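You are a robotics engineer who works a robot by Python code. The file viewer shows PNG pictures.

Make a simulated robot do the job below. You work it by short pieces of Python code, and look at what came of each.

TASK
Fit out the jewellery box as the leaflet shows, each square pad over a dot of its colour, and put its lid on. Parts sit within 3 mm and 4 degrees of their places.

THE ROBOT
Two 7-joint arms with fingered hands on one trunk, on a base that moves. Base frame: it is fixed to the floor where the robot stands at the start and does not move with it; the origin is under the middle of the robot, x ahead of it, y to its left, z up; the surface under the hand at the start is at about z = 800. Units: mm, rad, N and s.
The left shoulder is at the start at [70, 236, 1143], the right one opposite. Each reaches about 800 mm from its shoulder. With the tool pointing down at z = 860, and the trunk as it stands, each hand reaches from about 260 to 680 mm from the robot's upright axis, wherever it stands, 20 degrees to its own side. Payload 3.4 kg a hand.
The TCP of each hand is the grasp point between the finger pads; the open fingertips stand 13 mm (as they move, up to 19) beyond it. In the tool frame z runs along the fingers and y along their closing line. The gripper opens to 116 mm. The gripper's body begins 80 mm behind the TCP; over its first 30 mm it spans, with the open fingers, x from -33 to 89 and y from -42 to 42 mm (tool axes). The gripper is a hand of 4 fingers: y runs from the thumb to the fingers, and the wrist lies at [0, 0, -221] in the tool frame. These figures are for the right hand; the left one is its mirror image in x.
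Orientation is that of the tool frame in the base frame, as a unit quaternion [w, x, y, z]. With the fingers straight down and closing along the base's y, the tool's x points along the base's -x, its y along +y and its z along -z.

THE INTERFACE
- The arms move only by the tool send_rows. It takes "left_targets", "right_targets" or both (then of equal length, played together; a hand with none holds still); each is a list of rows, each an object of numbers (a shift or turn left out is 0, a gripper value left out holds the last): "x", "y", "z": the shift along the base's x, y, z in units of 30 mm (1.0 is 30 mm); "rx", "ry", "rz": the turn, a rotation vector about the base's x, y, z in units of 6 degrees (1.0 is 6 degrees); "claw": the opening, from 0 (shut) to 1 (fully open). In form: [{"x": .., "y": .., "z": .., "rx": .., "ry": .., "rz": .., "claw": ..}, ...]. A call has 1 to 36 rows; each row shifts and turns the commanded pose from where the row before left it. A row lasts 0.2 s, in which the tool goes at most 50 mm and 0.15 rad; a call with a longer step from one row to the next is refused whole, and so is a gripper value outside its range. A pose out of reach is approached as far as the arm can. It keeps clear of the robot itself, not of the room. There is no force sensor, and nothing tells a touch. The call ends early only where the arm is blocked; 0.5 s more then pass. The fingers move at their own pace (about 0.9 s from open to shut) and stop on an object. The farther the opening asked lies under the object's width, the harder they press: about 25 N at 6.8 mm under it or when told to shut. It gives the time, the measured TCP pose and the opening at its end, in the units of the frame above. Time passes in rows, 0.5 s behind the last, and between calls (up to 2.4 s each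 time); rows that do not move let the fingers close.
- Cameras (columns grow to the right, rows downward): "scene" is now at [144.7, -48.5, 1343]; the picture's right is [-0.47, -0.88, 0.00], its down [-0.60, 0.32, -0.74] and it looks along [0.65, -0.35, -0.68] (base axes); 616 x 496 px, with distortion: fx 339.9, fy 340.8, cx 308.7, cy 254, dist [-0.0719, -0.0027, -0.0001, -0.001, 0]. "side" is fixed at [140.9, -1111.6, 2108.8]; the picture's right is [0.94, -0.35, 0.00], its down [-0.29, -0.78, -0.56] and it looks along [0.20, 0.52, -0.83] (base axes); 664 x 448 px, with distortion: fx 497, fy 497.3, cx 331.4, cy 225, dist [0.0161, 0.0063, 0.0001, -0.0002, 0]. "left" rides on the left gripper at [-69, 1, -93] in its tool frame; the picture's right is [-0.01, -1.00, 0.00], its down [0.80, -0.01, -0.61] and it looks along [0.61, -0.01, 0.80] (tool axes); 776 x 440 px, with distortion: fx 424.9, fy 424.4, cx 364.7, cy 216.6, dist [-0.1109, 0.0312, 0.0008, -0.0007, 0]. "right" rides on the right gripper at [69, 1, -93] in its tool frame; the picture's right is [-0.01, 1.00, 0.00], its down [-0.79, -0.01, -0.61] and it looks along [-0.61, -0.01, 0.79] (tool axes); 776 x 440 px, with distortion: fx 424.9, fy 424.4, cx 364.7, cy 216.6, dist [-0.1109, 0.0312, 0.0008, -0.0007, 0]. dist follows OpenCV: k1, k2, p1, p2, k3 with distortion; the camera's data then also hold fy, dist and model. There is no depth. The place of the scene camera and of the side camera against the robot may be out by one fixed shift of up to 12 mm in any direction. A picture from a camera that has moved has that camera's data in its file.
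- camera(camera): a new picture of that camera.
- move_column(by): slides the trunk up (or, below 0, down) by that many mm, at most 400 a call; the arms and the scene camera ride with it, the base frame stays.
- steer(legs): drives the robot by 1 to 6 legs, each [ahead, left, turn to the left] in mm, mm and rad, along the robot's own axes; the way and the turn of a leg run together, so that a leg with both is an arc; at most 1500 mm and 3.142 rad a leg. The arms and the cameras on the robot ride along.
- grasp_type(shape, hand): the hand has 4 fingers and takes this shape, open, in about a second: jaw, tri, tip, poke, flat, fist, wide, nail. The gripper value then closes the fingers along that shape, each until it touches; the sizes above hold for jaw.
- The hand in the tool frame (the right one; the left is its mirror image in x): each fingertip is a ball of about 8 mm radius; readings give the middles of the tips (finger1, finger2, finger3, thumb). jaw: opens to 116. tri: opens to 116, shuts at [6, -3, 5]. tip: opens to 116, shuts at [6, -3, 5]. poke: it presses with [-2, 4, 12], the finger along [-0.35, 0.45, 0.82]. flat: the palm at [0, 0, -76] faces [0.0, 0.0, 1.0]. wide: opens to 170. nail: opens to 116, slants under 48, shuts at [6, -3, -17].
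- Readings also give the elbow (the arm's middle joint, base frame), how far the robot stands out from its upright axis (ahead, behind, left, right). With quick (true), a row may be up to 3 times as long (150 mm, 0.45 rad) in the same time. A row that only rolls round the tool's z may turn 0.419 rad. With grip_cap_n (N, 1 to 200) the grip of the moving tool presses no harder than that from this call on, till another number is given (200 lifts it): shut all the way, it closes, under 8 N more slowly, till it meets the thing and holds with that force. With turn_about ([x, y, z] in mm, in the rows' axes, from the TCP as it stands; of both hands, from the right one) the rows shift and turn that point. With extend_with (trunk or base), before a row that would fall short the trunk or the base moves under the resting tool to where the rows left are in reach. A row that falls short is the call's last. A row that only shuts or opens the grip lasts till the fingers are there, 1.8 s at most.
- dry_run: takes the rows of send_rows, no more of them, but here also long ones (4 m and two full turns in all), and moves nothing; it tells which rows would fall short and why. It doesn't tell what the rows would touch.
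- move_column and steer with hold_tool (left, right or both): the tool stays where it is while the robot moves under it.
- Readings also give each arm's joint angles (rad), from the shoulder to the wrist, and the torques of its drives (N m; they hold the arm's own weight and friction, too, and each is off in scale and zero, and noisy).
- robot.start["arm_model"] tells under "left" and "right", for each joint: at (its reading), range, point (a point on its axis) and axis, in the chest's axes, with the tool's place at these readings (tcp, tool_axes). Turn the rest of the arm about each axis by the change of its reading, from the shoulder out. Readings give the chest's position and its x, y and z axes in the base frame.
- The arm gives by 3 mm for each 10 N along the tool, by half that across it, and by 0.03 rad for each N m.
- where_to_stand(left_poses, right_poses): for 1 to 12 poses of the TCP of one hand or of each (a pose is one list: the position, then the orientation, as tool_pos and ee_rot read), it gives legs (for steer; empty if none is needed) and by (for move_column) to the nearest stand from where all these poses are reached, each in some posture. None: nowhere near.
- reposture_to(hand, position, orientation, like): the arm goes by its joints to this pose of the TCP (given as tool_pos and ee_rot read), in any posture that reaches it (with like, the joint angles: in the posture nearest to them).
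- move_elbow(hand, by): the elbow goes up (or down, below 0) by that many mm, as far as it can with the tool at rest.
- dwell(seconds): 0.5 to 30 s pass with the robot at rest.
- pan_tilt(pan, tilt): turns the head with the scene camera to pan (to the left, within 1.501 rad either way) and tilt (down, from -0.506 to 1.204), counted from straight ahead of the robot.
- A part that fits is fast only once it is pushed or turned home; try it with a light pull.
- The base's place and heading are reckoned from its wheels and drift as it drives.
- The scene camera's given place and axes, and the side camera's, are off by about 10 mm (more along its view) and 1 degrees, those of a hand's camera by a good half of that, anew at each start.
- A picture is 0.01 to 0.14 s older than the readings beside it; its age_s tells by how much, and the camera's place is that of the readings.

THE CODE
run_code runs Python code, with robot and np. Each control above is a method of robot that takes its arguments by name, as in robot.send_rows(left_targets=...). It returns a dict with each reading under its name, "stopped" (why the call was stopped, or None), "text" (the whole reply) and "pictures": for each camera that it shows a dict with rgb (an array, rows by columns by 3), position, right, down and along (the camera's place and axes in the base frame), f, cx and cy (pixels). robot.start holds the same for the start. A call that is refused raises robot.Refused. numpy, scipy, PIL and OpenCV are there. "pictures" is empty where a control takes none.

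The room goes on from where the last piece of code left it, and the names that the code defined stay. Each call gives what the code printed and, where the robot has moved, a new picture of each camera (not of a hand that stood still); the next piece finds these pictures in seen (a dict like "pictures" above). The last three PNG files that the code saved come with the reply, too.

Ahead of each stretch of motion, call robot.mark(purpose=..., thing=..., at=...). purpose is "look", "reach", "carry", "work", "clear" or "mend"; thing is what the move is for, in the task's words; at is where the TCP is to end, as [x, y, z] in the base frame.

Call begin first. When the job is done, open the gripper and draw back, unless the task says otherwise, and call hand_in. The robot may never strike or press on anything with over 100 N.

Request:
begin()

```text
The code runs in /workdir/runs/start0.
clock: 0.0
left_tool_pos: [467.8, 189.6, 1062.5]
left_ee_rot: [-0.001, 0.0, 1.0, 0.0]
left_grip_width: 115.9
left_shape: jaw
left_fingertips: [[-18.6, 65.9, 5.2], [18.6, 66.0, 5.4], [19.5, -65.8, 4.4], [-19.1, -66.2, 5.3]]
left_joint angles: [1.56, 0.744, -1.119, 1.71, -1.513, 2.011, -0.592]
left_joint torques: [11.23, -0.11, 5.06, 0.42, -0.07, -0.01, -0.01]
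left_elbow: [291.0, 404.3, 1155.7]
right_tool_pos: [362.1, -195.3, 1089.2]
right_ee_rot: [-0.001, -0.001, 1.0, 0.0]
right_grip_width: 116.1
right_shape: jaw
right_fingertips: [[18.5, 65.9, 4.7], [-19.3, 65.8, 5.0], [-18.3, -65.3, 4.5], [18.4, -66.2, 5.2]]
right_joint angles: [-0.365, 2.302, 0.812, 2.107, 2.307, -1.475, -0.646]
right_joint torques: [4.84, 2.96, 3.88, -3.94, -0.01, -0.04, 0.0]
right_elbow: [158.3, -427.2, 1323.2]
trunk travel left (down, up): [-650.0, 290.0]
robot x, y, heading: [-0.1, -0.1, 0.001]
stands out: [564.0, 263.0, 477.0, 500.0]
chest position: [2.8, 0.5, 1144.5]
chest axes: [[1.0, 0.0, -0.0025], [0.0, 1.0, 0.0001], [0.0025, -0.0001, 1.0]]
head pan, tilt: [-0.487, 0.74]
at 0 s; pictures: scene, right, left, side
```

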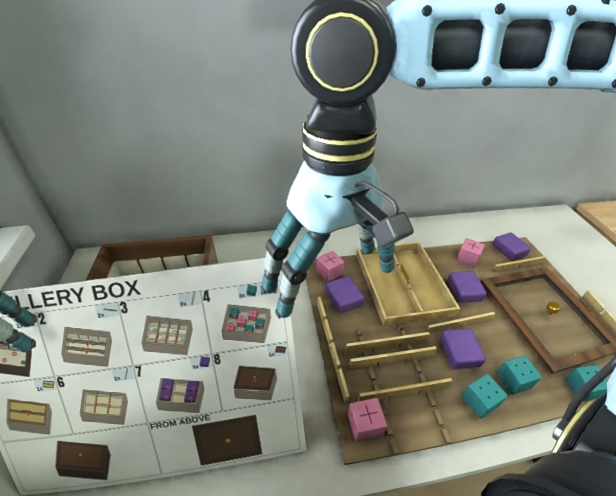

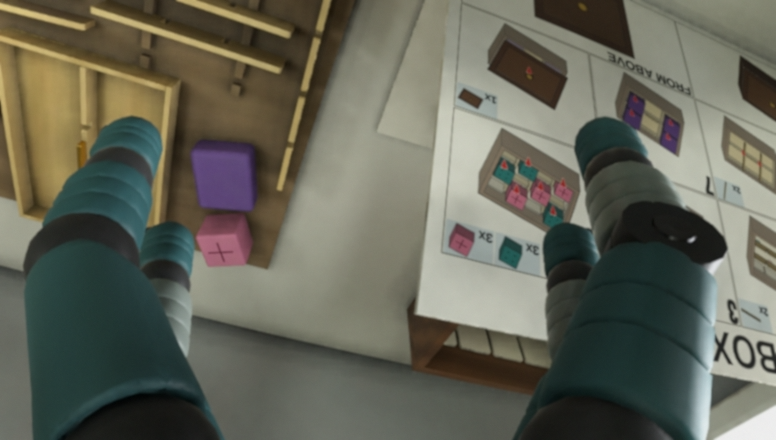

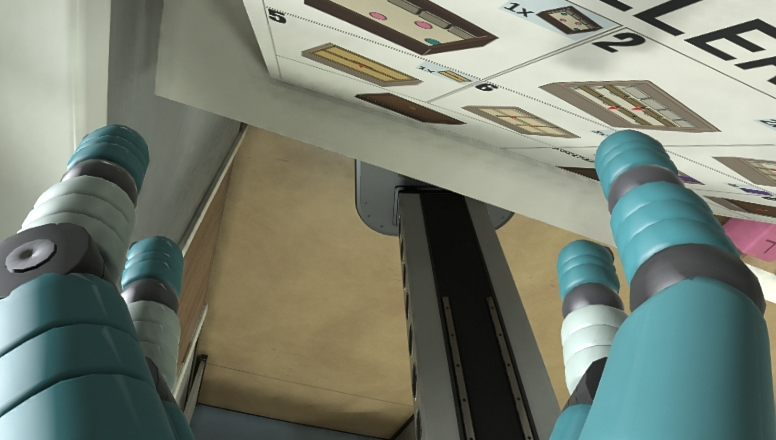

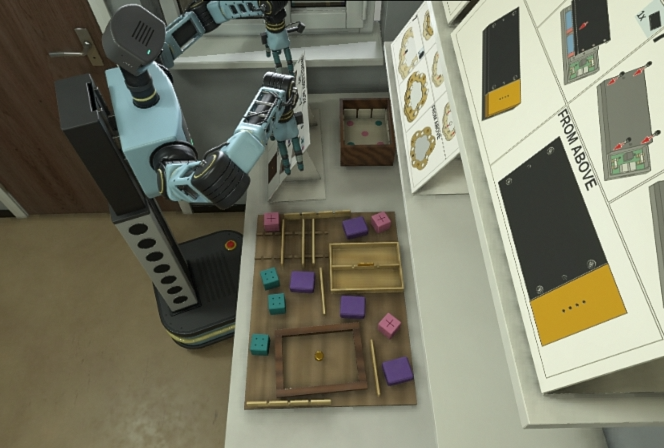

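```python
import numpy as np, cv2, json
from PIL import Image
print(robot.start.keys())
for k,v in robot.start.items():
    if k not in ('pictures','text'): print(k, v)
P=robot.start['pictures']
for k,v in P.items():
    print(k,{a:b for a,b in v.items() if a!='rgb'})
def crop(pic,box,s,name):
    im=pic['rgb'] if isinstance(pic,dict) else pic
    x0,y0,x1,y1=box
    c=cv2.resize(np.ascontiguousarray(im[y0:y1,x0:x1]),None,fx=s,fy=s,interpolation=cv2.INTER_CUBIC)
    Image.fromarray(c).save(name)
crop(P['scene'],(0,230,330,496),4,'a.png')
crop(P['scene'],(290,220,616,496),4,'b.png')
crop(P['side'],(220,80,440,420),4,'c.png')
```

```text
dict_keys(['stopped', 'text', 'clock', 'left_tool_pos', 'left_ee_rot', 'left_grip_width', 'left_shape', 'left_fingertips', 'left_joint angles', 'left_joint torques', 'left_elbow', 'right_tool_pos', 'right_ee_rot', 'right_grip_width', 'right_shape', 'right_fingertips', 'right_joint angles', 'right_joint torques', 'right_elbow', 'trunk travel left (down, up)', 'robot x, y, heading', 'stands out', 'chest position', 'chest axes', 'head pan, tilt', 'pictures', 'arm_model'])
stopped None
clock 0.0
left_tool_pos [467.8, 189.6, 1062.5]
left_ee_rot [-0.001, 0.0, 1.0, 0.0]
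left_grip_width 115.9
left_shape jaw
left_fingertips [[-18.6, 65.9, 5.2], [18.6, 66.0, 5.4], [19.5, -65.8, 4.4], [-19.1, -66.2, 5.3]]
left_joint angles [1.56, 0.744, -1.119, 1.71, -1.513, 2.011, -0.592]
left_joint torques [11.23, -0.11, 5.06, 0.42, -0.07, -0.01, -0.01]
left_elbow [291.0, 404.3, 1155.7]
right_tool_pos [362.1, -195.3, 1089.2]
right_ee_rot [-0.001, -0.001, 1.0, 0.0]
right_grip_width 116.1
right_shape jaw
right_fingertips [[18.5, 65.9, 4.7], [-19.3, 65.8, 5.0], [-18.3, -65.3, 4.5], [18.4, -66.2, 5.2]]
right_joint angles [-0.365, 2.302, 0.812, 2.107, 2.307, -1.475, -0.646]
right_joint torques [4.84, 2.96, 3.88, -3.94, -0.01, -0.04, 0.0]
right_elbow [158.3, -427.2, 1323.2]
trunk travel left (down, up) [-650.0, 290.0]
robot x, y, heading [-0.1, -0.1, 0.001]
stands out [564.0, 263.0, 477.0, 500.0]
chest position [2.8, 0.5, 1144.5]
chest axes [[1.0, 0.0, -0.0025], [0.0, 1.0, 0.0001], [0.0025, -0.0001, 1.0]]
head pan, tilt [-0.487, 0.74]
arm_model {'left': {'at': [1.5605, 0.74386, -1.11963, 1.71112, -1.51355, 2.01079, -0.59236], 'range': [[-1.15192, 2.96706], [-0.40143, 2.56563], [-2.56563, 2.56563], [0.03491, 2.51327], [-2.86234, 2.86234], [-2.00713, 2.00713], [-3.00197, 3.00197]], 'point': [[67.2, 169.3, 0.2], [67.2, 236.2, 0.2], [127.6, 291.7, -0.2], [286.0, 402.4, 11.0], [358.3, 346.1, 54.1], [462.2, 191.2, 142.5], [462.4, 191.2, 87.5]], 'axis': [[0.0, -1.0, 0.0001], [0.0078, 0.0001, 1.0], [-0.7359, -0.6771, 0.0058], [0.2882, -0.321, -0.9022], [-0.5037, 0.7505, -0.4279], [0.8295, 0.5585, 0.003], [-0.0037, 0.0001, 1.0]], 'slides': [False, False, False, False, False, False, False], 'tcp': [463.0, 191.2, -79.0], 'tool_axes': [[-1.0, -0.0002, -0.0037], [-0.0002, 1.0, -0.0001], [0.0037, -0.0001, -1.0]]}, 'right': {'at': [-0.3639, 2.30139, 0.81088, 2.10574, 2.30663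, -1.4748, -0.64525], 'range': [[-1.15192, 2.96706], [-0.40143, 2.56563], [-2.56563, 2.56563], [0.03491, 2.51327], [-2.86234, 2.86234], [-2.00713, 2.00713], [-3.00197, 3.00197]], 'point': [[67.2, -169.1, 0.3], [67.2, -236.0, 0.3], [86.5, -297.1, 51.5], [155.7, -425.8, 178.5], [231.8, -359.8, 188.7], [355.3, -195.5, 169.4], [355.5, -195.5, 114.4]], 'axis': [[0.0, -1.0, 0.0001], [-0.9354, 0.0, 0.3536], [0.236, -0.7447, 0.6243], [-0.4967, 0.4598, 0.7362], [0.5982, 0.7959, -0.0935], [0.7995, -0.6006, 0.0027], [0.0036, 0.0003, -1.0]], 'slides': [False, False, False, False, False, False, False], 'tcp': [356.1, -195.5, -52.0], 'tool_axes': [[-1.0, -0.0009, -0.0036], [-0.0009, 1.0, 0.0003], [0.0036, 0.0003, -1.0]]}}
scene {'position': array([ 144.7,  -48.5, 1343. ]), 'right': array([-0.4676, -0.8839,  0.0011]), 'down': array([-0.5974,  0.3151, -0.7374]), 'along': array([ 0.6515, -0.3454, -0.6754]), 'f': 339.9, 'cx': 308.7, 'cy': 254.0, 'fy': 340.8, 'dist': array([-0.0719, -0.0027, -0.0001, -0.001 ,  0.    ]), 'model': 'radial', 'age_s': 0.024}
right {'position': array([ 292.7, -194. , 1183.1]), 'right': array([0.0087, 1.    , 0.    ]), 'down': array([ 0.7952, -0.0069,  0.6063]), 'along': array([ 0.6063, -0.0053, -0.7952]), 'f': 424.9, 'cx': 364.7, 'cy': 216.6, 'fy': 424.4, 'dist': array([-0.1109,  0.0312,  0.0008, -0.0007,  0.    ]), 'model': 'radial', 'age_s': 0.032}
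left {'position': array([ 537.6,  191.8, 1154.8]), 'right': array([ 0.0094, -1.    ,  0.0015]), 'down': array([-0.7945, -0.0066,  0.6073]), 'along': array([-0.6072, -0.0069, -0.7945]), 'f': 424.9, 'cx': 364.7, 'cy': 216.6, 'fy': 424.4, 'dist': array([-0.1109,  0.0312,  0.0008, -0.0007,  0.    ]), 'model': 'radial', 'age_s': 0.046}
side {'position': array([  140.9, -1111.6,  2108.8]), 'right': array([ 0.9359, -0.3523,  0.    ]), 'down': array([-0.2923, -0.7764, -0.5584]), 'along': array([ 0.1967,  0.5226, -0.8296]), 'f': 497.0, 'cx': 331.4, 'cy': 225.0, 'fy': 497.3, 'dist': array([ 0.0161,  0.0063,  0.0001, -0.0002,  0.    ]), 'model': 'radial', 'age_s': 0.026}
at 0 s; pictures: a.png, b.png, c.png
```

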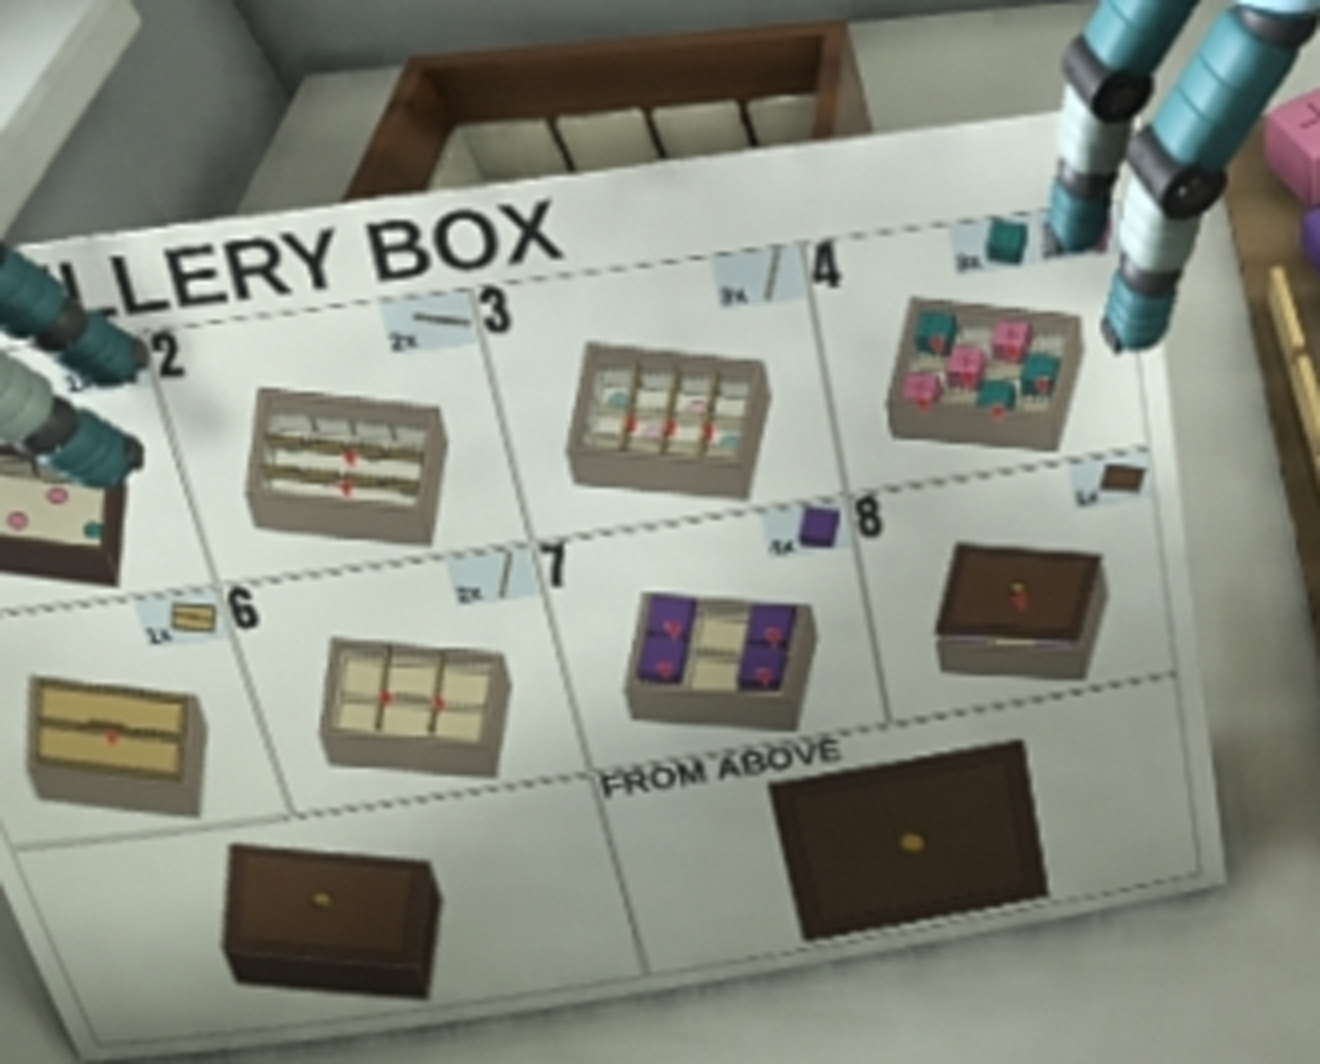

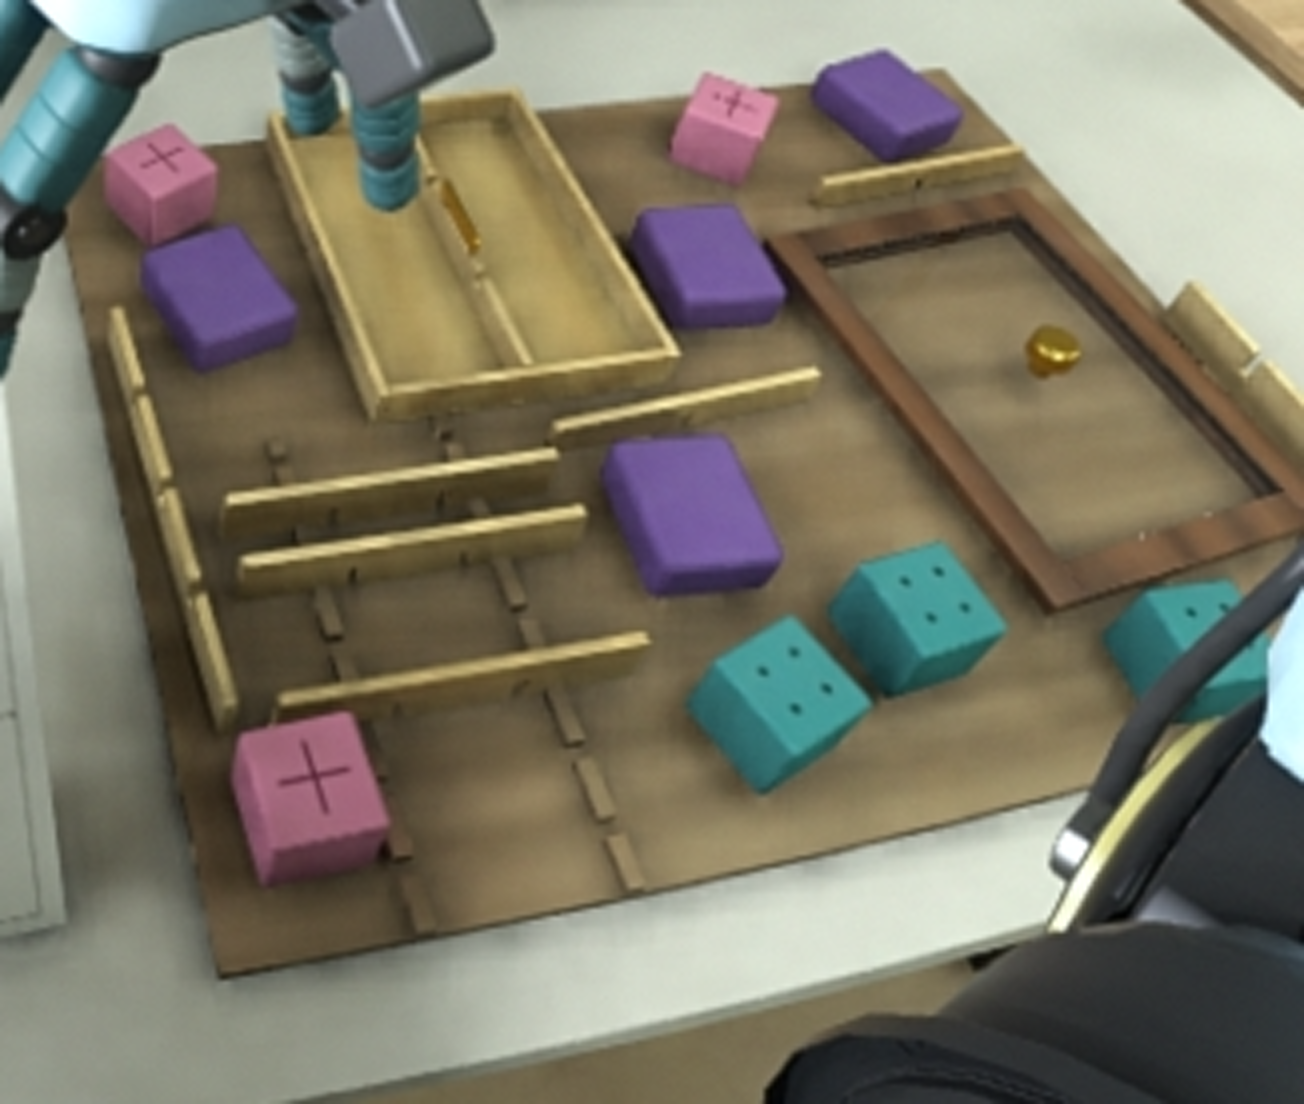

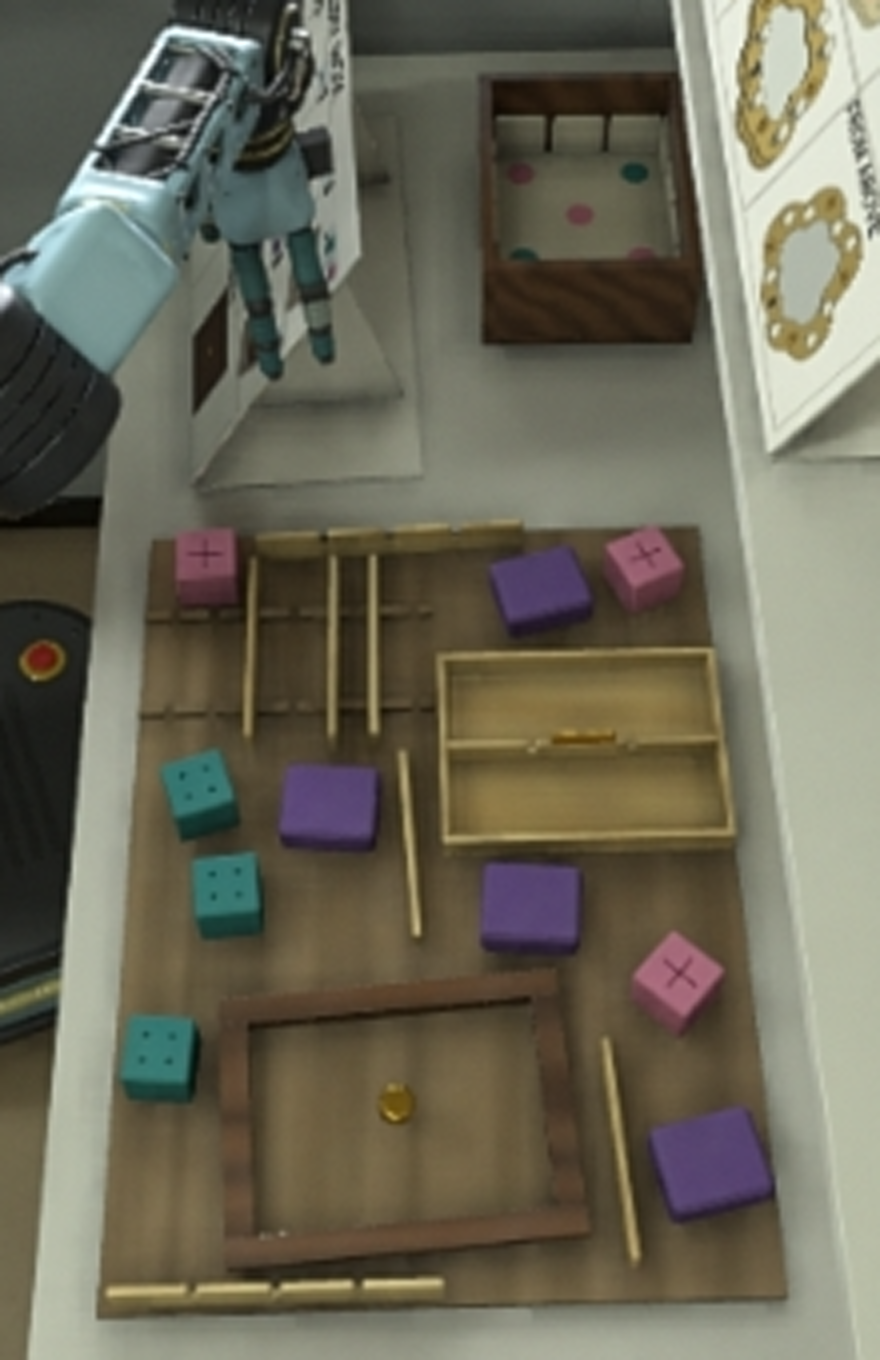

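```python
from scipy.spatial.transform import Rotation as Rot
from scipy.optimize import least_squares
def Kof(c): return np.array([[c['f'],0,c['cx']],[0,c['fy'],c['cy']],[0,0,1.]])
def Rof(c):
    R=np.array([c['right'],c['down'],c['along']],float)
    U,S,Vt=np.linalg.svd(R); return U@Vt
def ray(c,uv):
    uv=np.array(uv,float).reshape(-1,1,2)
    n=cv2.undistortPointsIter(uv,Kof(c),np.array(c['dist'],float),None,None,(cv2.TERM_CRITERIA_COUNT|cv2.TERM_CRITERIA_EPS,50,1e-9)).reshape(-1,2)
    d=np.c_[n,np.ones(len(n))]@Rof(c)
    return d/np.linalg.norm(d,axis=1)[:,None]
def onz(c,uv,z):
    d=ray(c,uv); p=np.array(c['position'],float)
    t=(z-p[2])/d[:,2]
    return (p+d*t[:,None]).squeeze()
def proj(c,X):
    X=np.array(X,float).reshape(-1,3)
    q=(X-np.array(c['position']))@Rof(c).T
    x=q[:,0]/q[:,2]; y=q[:,1]/q[:,2]
    k1,k2,p1,p2,k3=c['dist']; r2=x*x+y*y
    f=1+k1*r2+k2*r2**2+k3*r2**3
    xd=x*f+2*p1*x*y+p2*(r2+2*x*x); yd=y*f+p1*(r2+2*y*y)+2*p2*x*y
    return np.c_[c['f']*xd+c['cx'],c['fy']*yd+c['cy']].squeeze()
def tri(obs):
    A=np.zeros((3,3));b=np.zeros(3)
    for c,uv in obs:
        d=ray(c,uv)[0];M=np.eye(3)-np.outer(d,d);A+=M;b+=M@np.array(c['position'])
    X=np.linalg.solve(A,b)
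    return X,[np.round(proj(c,X)-np.array(uv),1) for c,uv in obs]
np.set_printoptions(precision=1,suppress=True,linewidth=150)
sc=P['scene'];sd=P['side'];rc=P['right']
def cs(x,y): return (220+(x+.5)/4-.5,80+(y+.5)/4-.5)
def cb(x,y): return (290+(x+.5)/4-.5,220+(y+.5)/4-.5)
def ca(x,y): return (0+(x+.5)/4-.5,230+(y+.5)/4-.5)
pairs={'board near-left':((152,540),(222,975)),'board far-right':((785,1298),(945,70)),'pink1':((207,553),(315,775)),'pink2':((648,555),(163,157)),'pink3':((680,972),(735,102)),'teal1':((199,780),(795,680)),'teal2':((227,881),(935,595)),'knob':((396,1102),(1055,347)),'trayc1':((438,655),(272,117)),'trayc2':((443,840),(378,392)),'trayc3':((734,836),(678,350))}
for k,(a,b) in pairs.items():
    print(k,*tri([(sd,cs(*a)),(sc,cb(*b))]))
print('box',*tri([(sd,cs(680,74)),(sc,ca(410,58))]))
print('box',*tri([(sd,cs(700,262)),(sc,ca(846,22))]))
for p in [(482,75),(680,74),(700,262),(484,263)]: print(onz(sd,cs(*p),890))
for p in [(484,342),(692,340),(200,488),(422,475),(400,117)]: print(onz(sd,cs(*p),800))
```

```text
board near-left [ 246.5 -164.7  799.6] [array([ 0.9, -0.5]), array([1.4, 2.1])]
board far-right [ 466.2 -874.5  786.5] [array([ 1.2, -0.9]), array([1.2, 1. ])]
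pink1 [ 279.6 -221.6  841.2] [array([ 0.9, -0.5]), array([1.4, 1.8])]
pink2 [ 597.6 -342.   836.4] [array([-0.,  0.]), array([-0., -0.])]
pink3 [ 481.7 -663.6  832.7] [array([ 0.7, -0.6]), array([0.8, 0.8])]
teal1 [ 217.5 -409.3  838.5] [array([ 1.2, -0.5]), array([1.8, 1.9])]
teal2 [ 213.2 -492.1  837.2] [array([ 1.3, -0.6]), array([1.8, 1.8])]
knob [ 272.5 -677.8  823.6] [array([ 1.6, -0.8]), array([2. , 1.7])]
trayc1 [ 455.7 -368.8  908.6] [array([ 13.6, -17.9]), array([27.6, 23.9])]
trayc2 [ 431.9 -433.   706.9] [array([ 11.5, -10.7]), array([16.5, 15.8])]
trayc3 [ 490.6 -574.4  763.9] [array([-24.9,  15.1]), array([-23.1, -30. ])]
box [814.1  89.8 889.9] [array([-0.1,  0.7]), array([-1. , -0.7])]
box [ 734.2 -124.   890.9] [array([-0.5,  1.1]), array([-1.4, -1.3])]
[650.5 153.9 890. ]
[816.   92.9 890. ]
[ 738.2 -119.3  890. ]
[570.4 -57.3 890. ]
[568.8 -65.2 800. ]
[ 737.8 -126.5  800. ]
[ 294.3 -129.4  800. ]
[ 469.1 -181.   800. ]
[595.2 221.1 800. ]
at 0 s; pictures: none, as the robot has not moved
```

```python
im=P['right']['rgb'][::-1,::-1]
crop(im,(0,0,400,440),3,'a.png')
crop(P['left'],(230,0,776,230),2.6,'b.png')
crop(P['side'],(0,0,664,448),2,'c.png')
```

```text
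at 0 s; pictures: a.png, b.png, c.png
```

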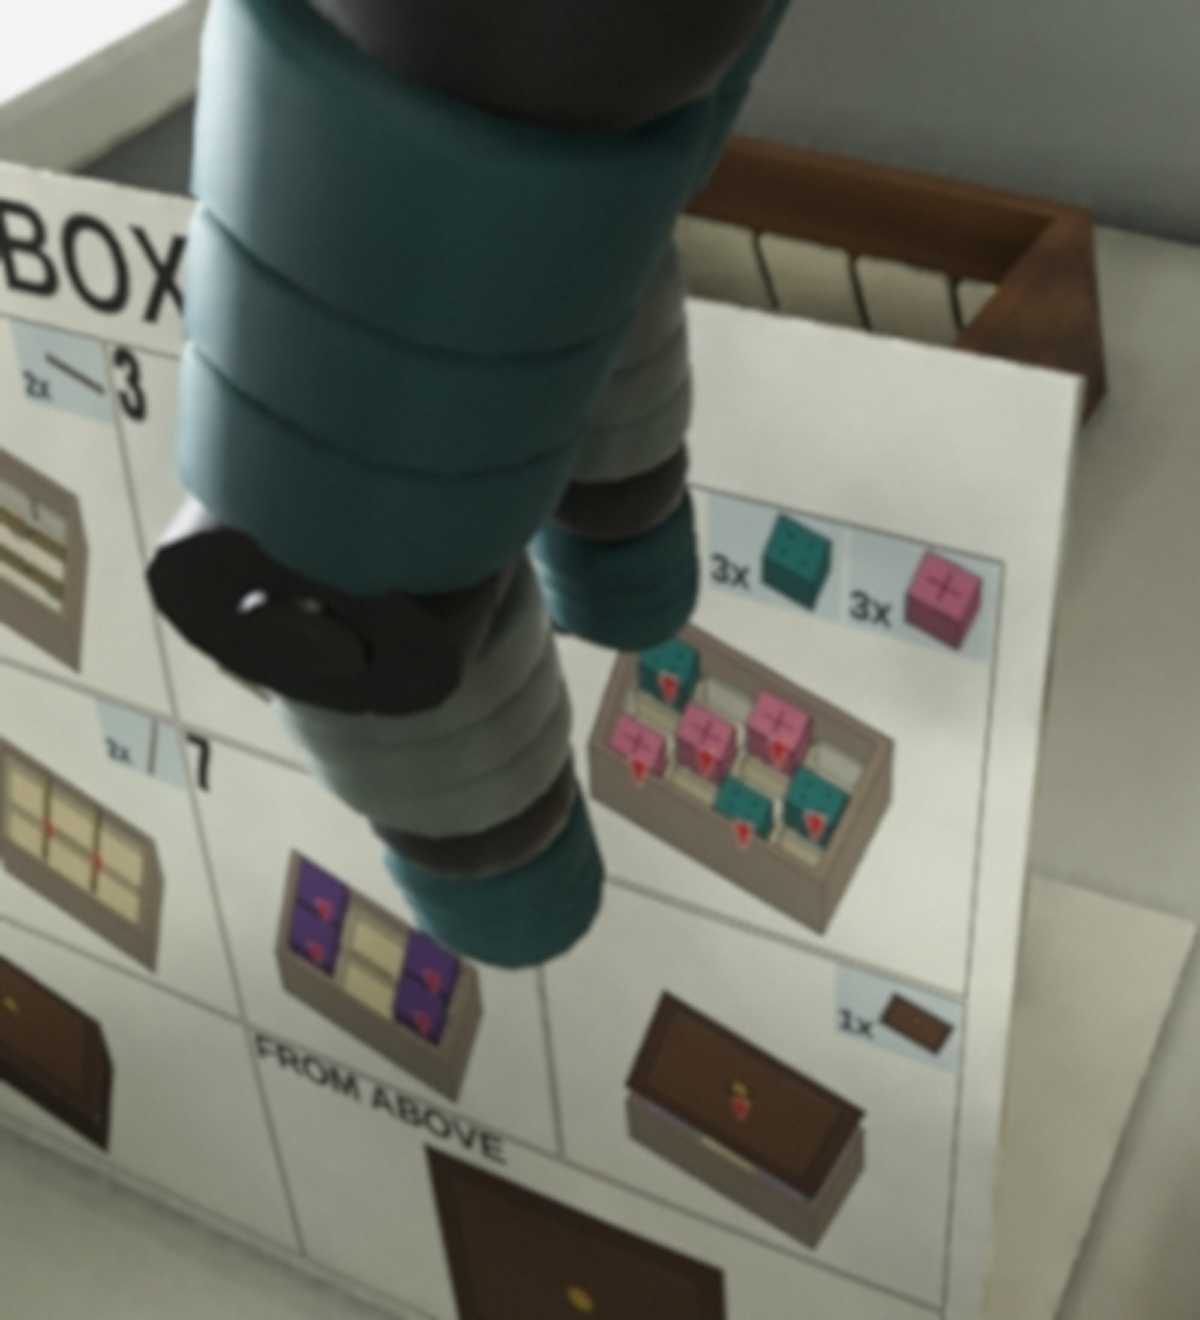

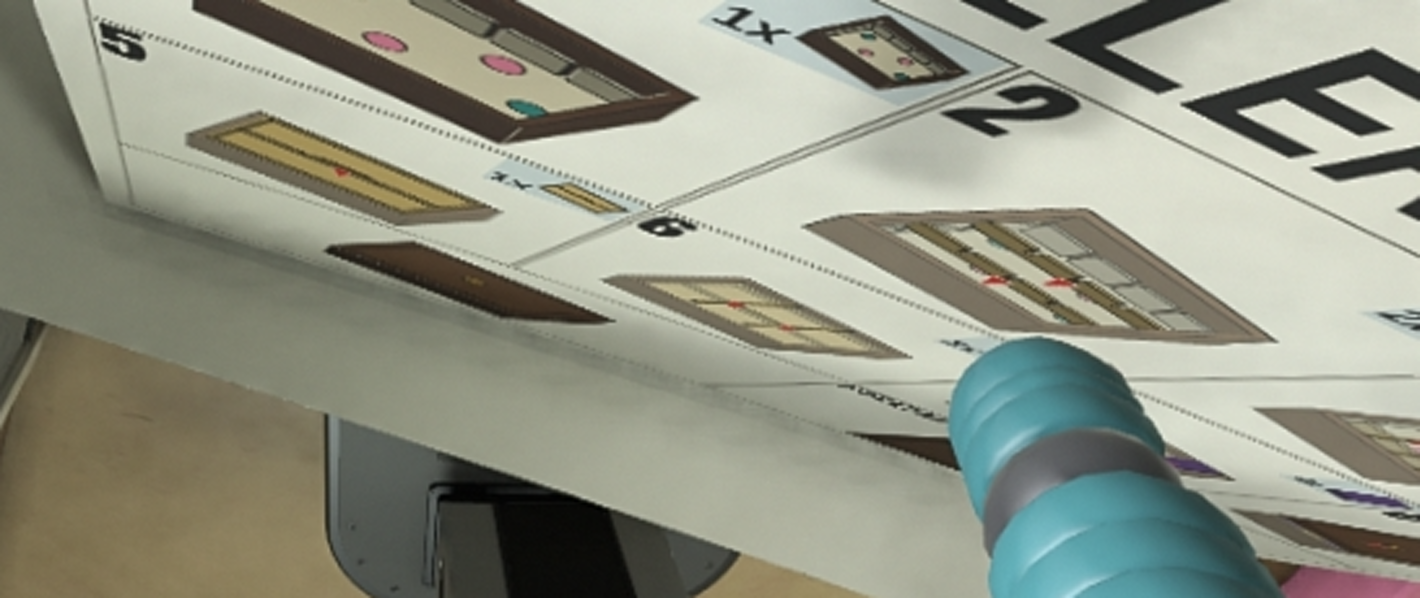

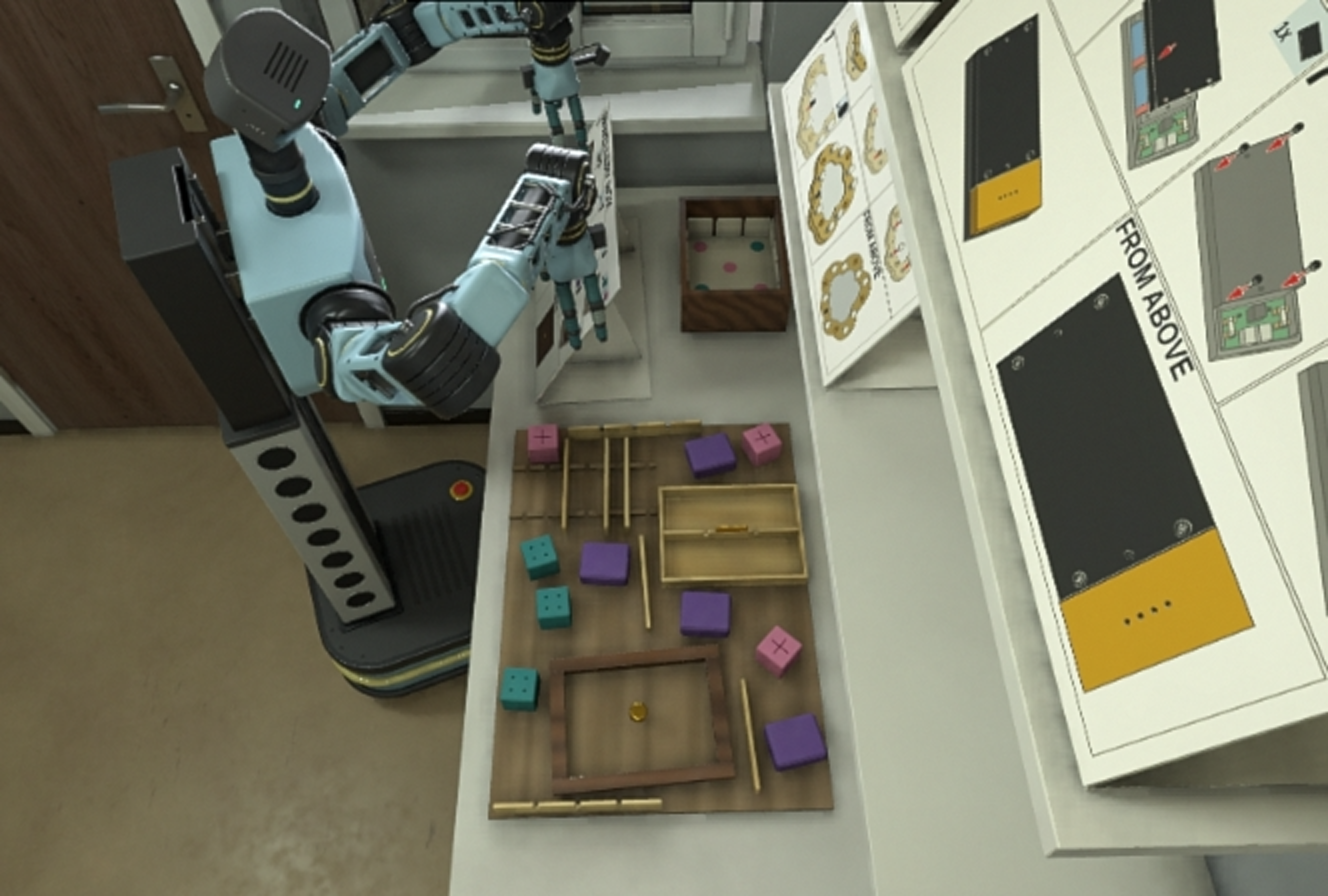

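```python
robot.mark(purpose="look",thing="jewellery box, leaflet and the shelf over them",at=[362,-195,1089])
r=robot.pan_tilt(pan=0.0,tilt=0.3)
print(r['text'])
s1=robot.camera(camera='scene')['pictures']['scene']
print({a:b for a,b in s1.items() if a!='rgb'})
crop(s1,(0,0,616,496),2,'a.png')
```

```text
clock: 1.3
left_tool_pos: [467.9, 189.2, 1062.2]
left_ee_rot: [-0.001, 0.0, 1.0, 0.0]
left_grip_width: 115.9
left_shape: jaw
left_fingertips: [[-18.6, 65.9, 5.2], [18.6, 66.0, 5.4], [19.5, -65.8, 4.4], [-19.1, -66.2, 5.3]]
left_joint angles: [1.56, 0.742, -1.121, 1.71, -1.513, 2.011, -0.592]
left_joint torques: [11.27, -0.19, 4.99, 0.41, -0.09, -0.04, 0.04]
left_elbow: [291.0, 404.3, 1155.7]
right_tool_pos: [362.2, -195.4, 1089.4]
right_ee_rot: [-0.001, -0.001, 1.0, 0.0]
right_grip_width: 116.1
right_shape: jaw
right_fingertips: [[18.5, 65.9, 4.7], [-19.3, 65.8, 5.0], [-18.3, -65.3, 4.5], [18.4, -66.2, 5.2]]
right_joint angles: [-0.365, 2.302, 0.812, 2.105, 2.307, -1.477, -0.646]
right_joint torques: [4.82, 3.03, 3.92, -3.95, -0.01, -0.04, 0.01]
right_elbow: [158.3, -427.2, 1323.2]
trunk travel left (down, up): [-650.0, 290.0]
robot x, y, heading: [-0.1, -0.1, 0.001]
stands out: [564.0, 263.0, 477.0, 500.0]
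chest position: [2.8, 0.5, 1144.5]
chest axes: [[1.0, 0.0, -0.0025], [0.0, 1.0, 0.0001], [0.0025, -0.0001, 1.0]]
head pan, tilt: [0.0, 0.302]
{'position': array([ 172.7,   -0.2, 1392.4]), 'right': array([-0., -1., -0.]), 'down': array([-0.3,  0. , -1. ]), 'along': array([ 1. , -0. , -0.3]), 'f': 339.9, 'cx': 308.7, 'cy': 254.0, 'fy': 340.8, 'dist': array([-0.1, -0. , -0. , -0. ,  0. ]), 'model': 'radial', 'age_s': 0.041}
at 1 s; pictures: scene, side, a.png
```

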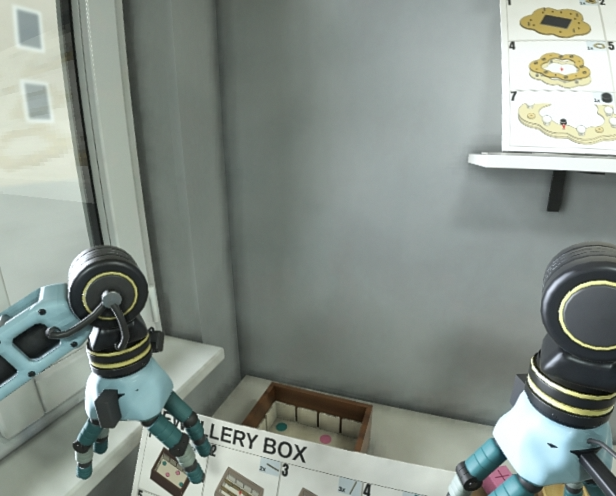

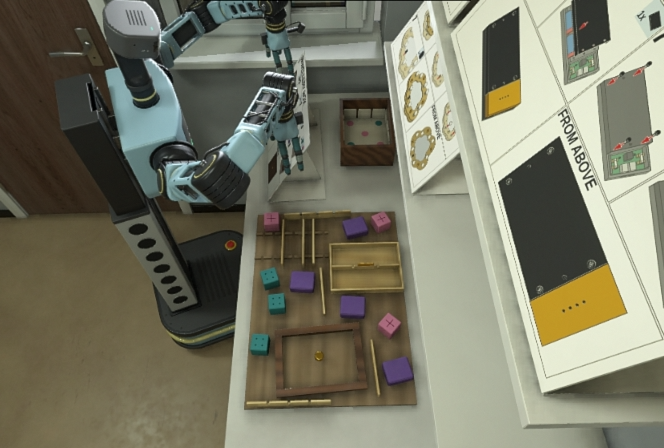

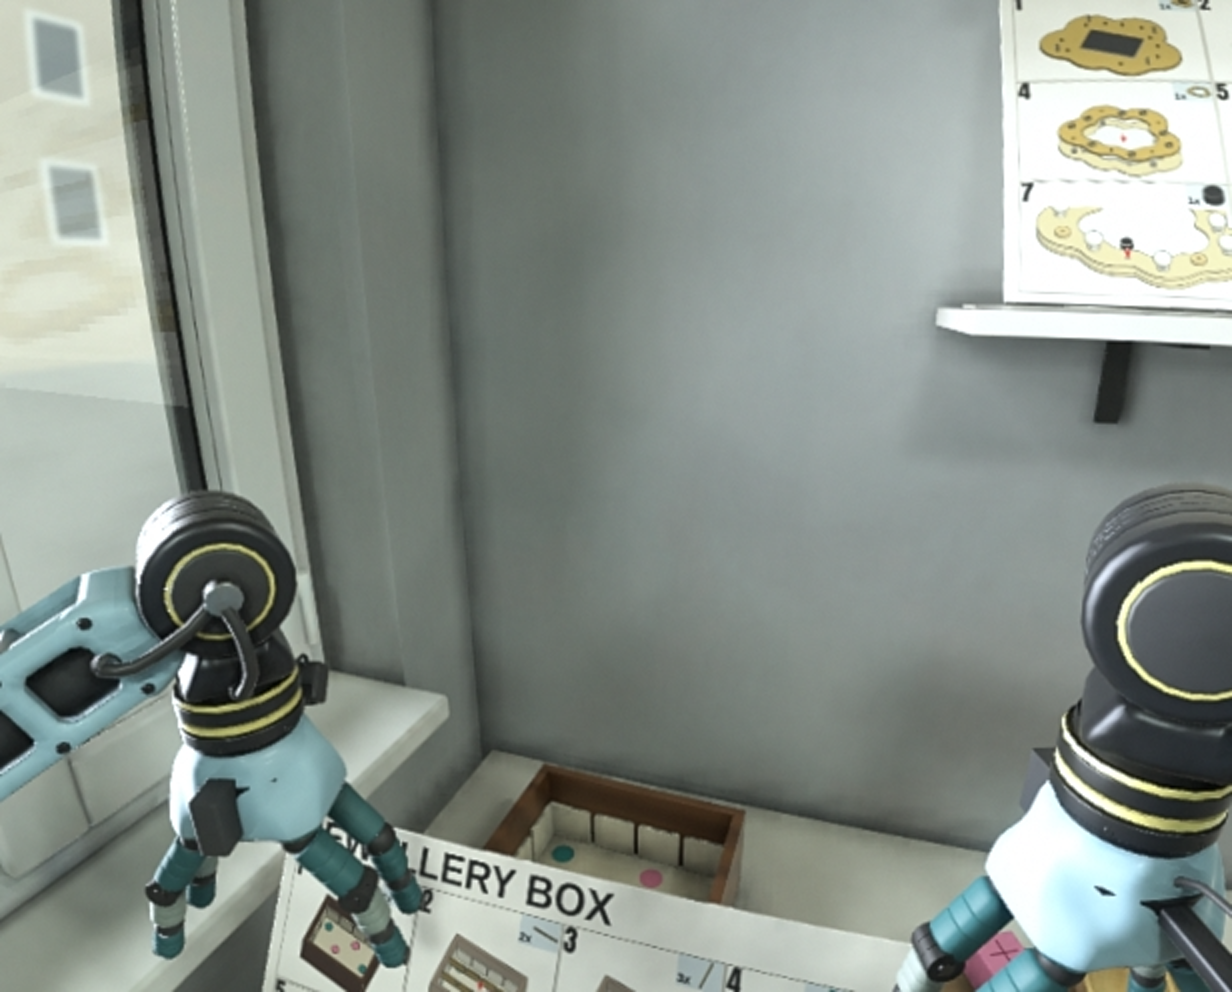

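```python
def c2(x,y): return ((x+.5)/2-.5,(y+.5)/2-.5)
th=np.radians(-20.4)
def toT(p,th=th):
    p=np.array(p,float); c,s=np.cos(th),np.sin(th)
    q=p.copy(); q[...,0]=c*p[...,0]+s*p[...,1]; q[...,1]=-s*p[...,0]+c*p[...,1]; return q
def show(n,X,res=None): print(n,X,'T',toT(X),res)
show('shelf corner',*tri([(sd,c2(768,84)),(s1,c2(937,310))]))
show('leaf top right',*tri([(sd,c2(619,288)),(P['right'],(775-((1083+.5)/3-.5),439-((378+.5)/3-.5)))]))
show('leaf top left',*tri([(sd,c2(608,104)),(s1,c2(305,815))]))
show('leaf bot right',*tri([(sd,c2(537,402)),(sc,ca(1222,882))]))
show('sill corner',*tri([(sd,c2(762,120)),(s1,c2(447,697))]))
show('box far left',*tri([(sd,cs(680,74)),(s1,c2(545,765))]))
show('box far right',*tri([(sd,cs(700,262)),(s1,c2(745,810))]))
show('teal dot',*tri([(sd,cs(634,173)),(s1,c2(563,853))]))
show('pink dot',*tri([(sd,cs(640,255)),(s1,c2(651,878))]))
for p in [(492,400),(450,890),(620,188),(760,183)]: show('table',onz(sd,c2(*p),800))
for p in [(495,752),(970,850)]: show('table back',onz(s1,c2(*p),800))
for p in [(152,540),(700,526),(785,1298),(98,1316)]: show('board',onz(sd,cs(*p),800))
for p in [(482,75),(680,74),(700,262),(484,263)]: show('box',onz(sd,cs(*p),890))
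for p in [(521,173),(634,173),(580,214),(522,255),(641,255)]: show('dot',onz(sd,cs(*p),808))
for p in [(330,660),(375,690),(470,660),(485,470),(450,460),(360,490)]: show('base',onz(sd,c2(*p),150))
```

```text
shelf corner [ 613.2 -206.7 1382. ] T [ 646.8   20.  1382. ] [array([ 0.2, -2.2]), array([2. , 3.2])]
leaf top right [ 426.5 -175.7 1071. ] T [ 461.  -16. 1071.] [array([ 0.1, -0.3]), array([-1.4, -1.9])]
leaf top left [ 542.   216.2 1062.8] T [ 432.7  391.6 1062.8] [array([-0.4,  1.9]), array([-1.8, -4.1])]
leaf bot right [ 292.5 -122.3  797.8] T [316.8 -12.7 797.8] [array([ 0.3, -0.2]), array([0.5, 0.7])]
sill corner [814.5 188.4 979.3] T [697.8 460.5 979.3] [array([-0.3,  1.3]), array([-0.9, -1.8])]
box far left [809.5  83.3 894.6] T [729.7 360.3 894.6] [array([-0.4,  1.2]), array([-0.8, -1.8])]
box far right [ 731.2 -128.8  898.4] T [730.3 134.2 898.4] [array([-0.5,  0.8]), array([-0.7, -1.4])]
teal dot [762.5  61.3 812.5] T [693.3 323.3 812.5] [array([-0.4,  0.8]), array([-0.6, -1.5])]
pink dot [726.2 -34.2 814.1] T [692.6 221.  814.1] [array([-0.5,  0.8]), array([-0.6, -1.6])]
table [223.2 -94.5 800. ] T [242.1 -10.8 800. ] None
table [ -19.5 -799.6  800. ] T [ 260.4 -756.3  800. ] None
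table [587.9 312.7 800. ] T [442. 498. 800.] None
table [846.1 230.6 800. ] T [712.7 511.  800. ] None
table back [949.8 167.4 800. ] T [831.8 488.  800. ] None
table back [ 763.2 -401.9  800. ] T [ 855.4 -110.7  800. ] None
board [ 243.2 -165.8  800. ] T [285.8 -70.7 800. ] None
board [ 661.7 -308.6  800. ] T [727.7 -58.6 800. ] None
board [ 459.  -877.9  800. ] T [ 736.2 -662.8  800. ] None
board [  46.4 -734.2  800. ] T [ 299.5 -672.   800. ] None
box [650.5 153.9 890. ] T [556.1 371.  890. ] None
box [816.   92.9 890. ] T [732.5 371.5 890. ] None
box [ 738.2 -119.3  890. ] T [733.5 145.5 890. ] None
box [570.4 -57.3 890. ] T [554.6 145.1 890. ] None
dot [671.2 105.2 808. ] T [592.4 332.6 808. ] None
dot [767.9  68.8 808. ] T [695.7 332.1 808. ] None
dot [701.7  38.7 808. ] T [644.2 280.8 808. ] None
dot [634.3  10.7 808. ] T [590.8 231.1 808. ] None
dot [733.  -26.5 808. ] T [696.2 230.7 808. ] None
base [-226.5 -124.2  150. ] T [-169.  -195.3  150. ] None
base [-152.2 -221.2  150. ] T [ -65.6 -260.4  150. ] None
base [  44.8 -226.9  150. ] T [ 121.1 -197.1  150. ] None
base [195. 218. 150.] T [106.8 272.3 150. ] None
base [125.1 274.3 150. ] T [ 21.6 300.7 150. ] None
base [-89.  266.3 150. ] T [-176.2  218.6  150. ] None
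at 1 s; pictures: none, as the robot has not moved
```

```python
def grid(pic,box,s,name,step=10):
    im=pic['rgb'] if isinstance(pic,dict) else pic
    x0,y0,x1,y1=box
    c=cv2.resize(np.ascontiguousarray(im[y0:y1,x0:x1]),None,fx=s,fy=s,interpolation=cv2.INTER_CUBIC)
    for x in range((x0//step+1)*step,x1,step):
        X=int((x-x0+.5)*s); cv2.line(c,(X,0),(X,8),(255,255,0),1); cv2.putText(c,str(x),(X-12,20),0,.4,(255,255,0),1)
    for y in range((y0//step+1)*step,y1,step):
        Y=int((y-y0+.5)*s); cv2.line(c,(0,Y),(8,Y),(255,255,0),1); cv2.putText(c,str(y),(10,Y+4),0,.4,(255,255,0),1)
    Image.fromarray(c).save(name)
grid(sd,(330,90,405,175),12,'a.png')
grid(s1,(230,370,390,460),8,'b.png')
grid(P['right'],(0,0,360,290),4,'c.png',20)
```

```text
at 1 s; pictures: a.png, b.png, c.png
```

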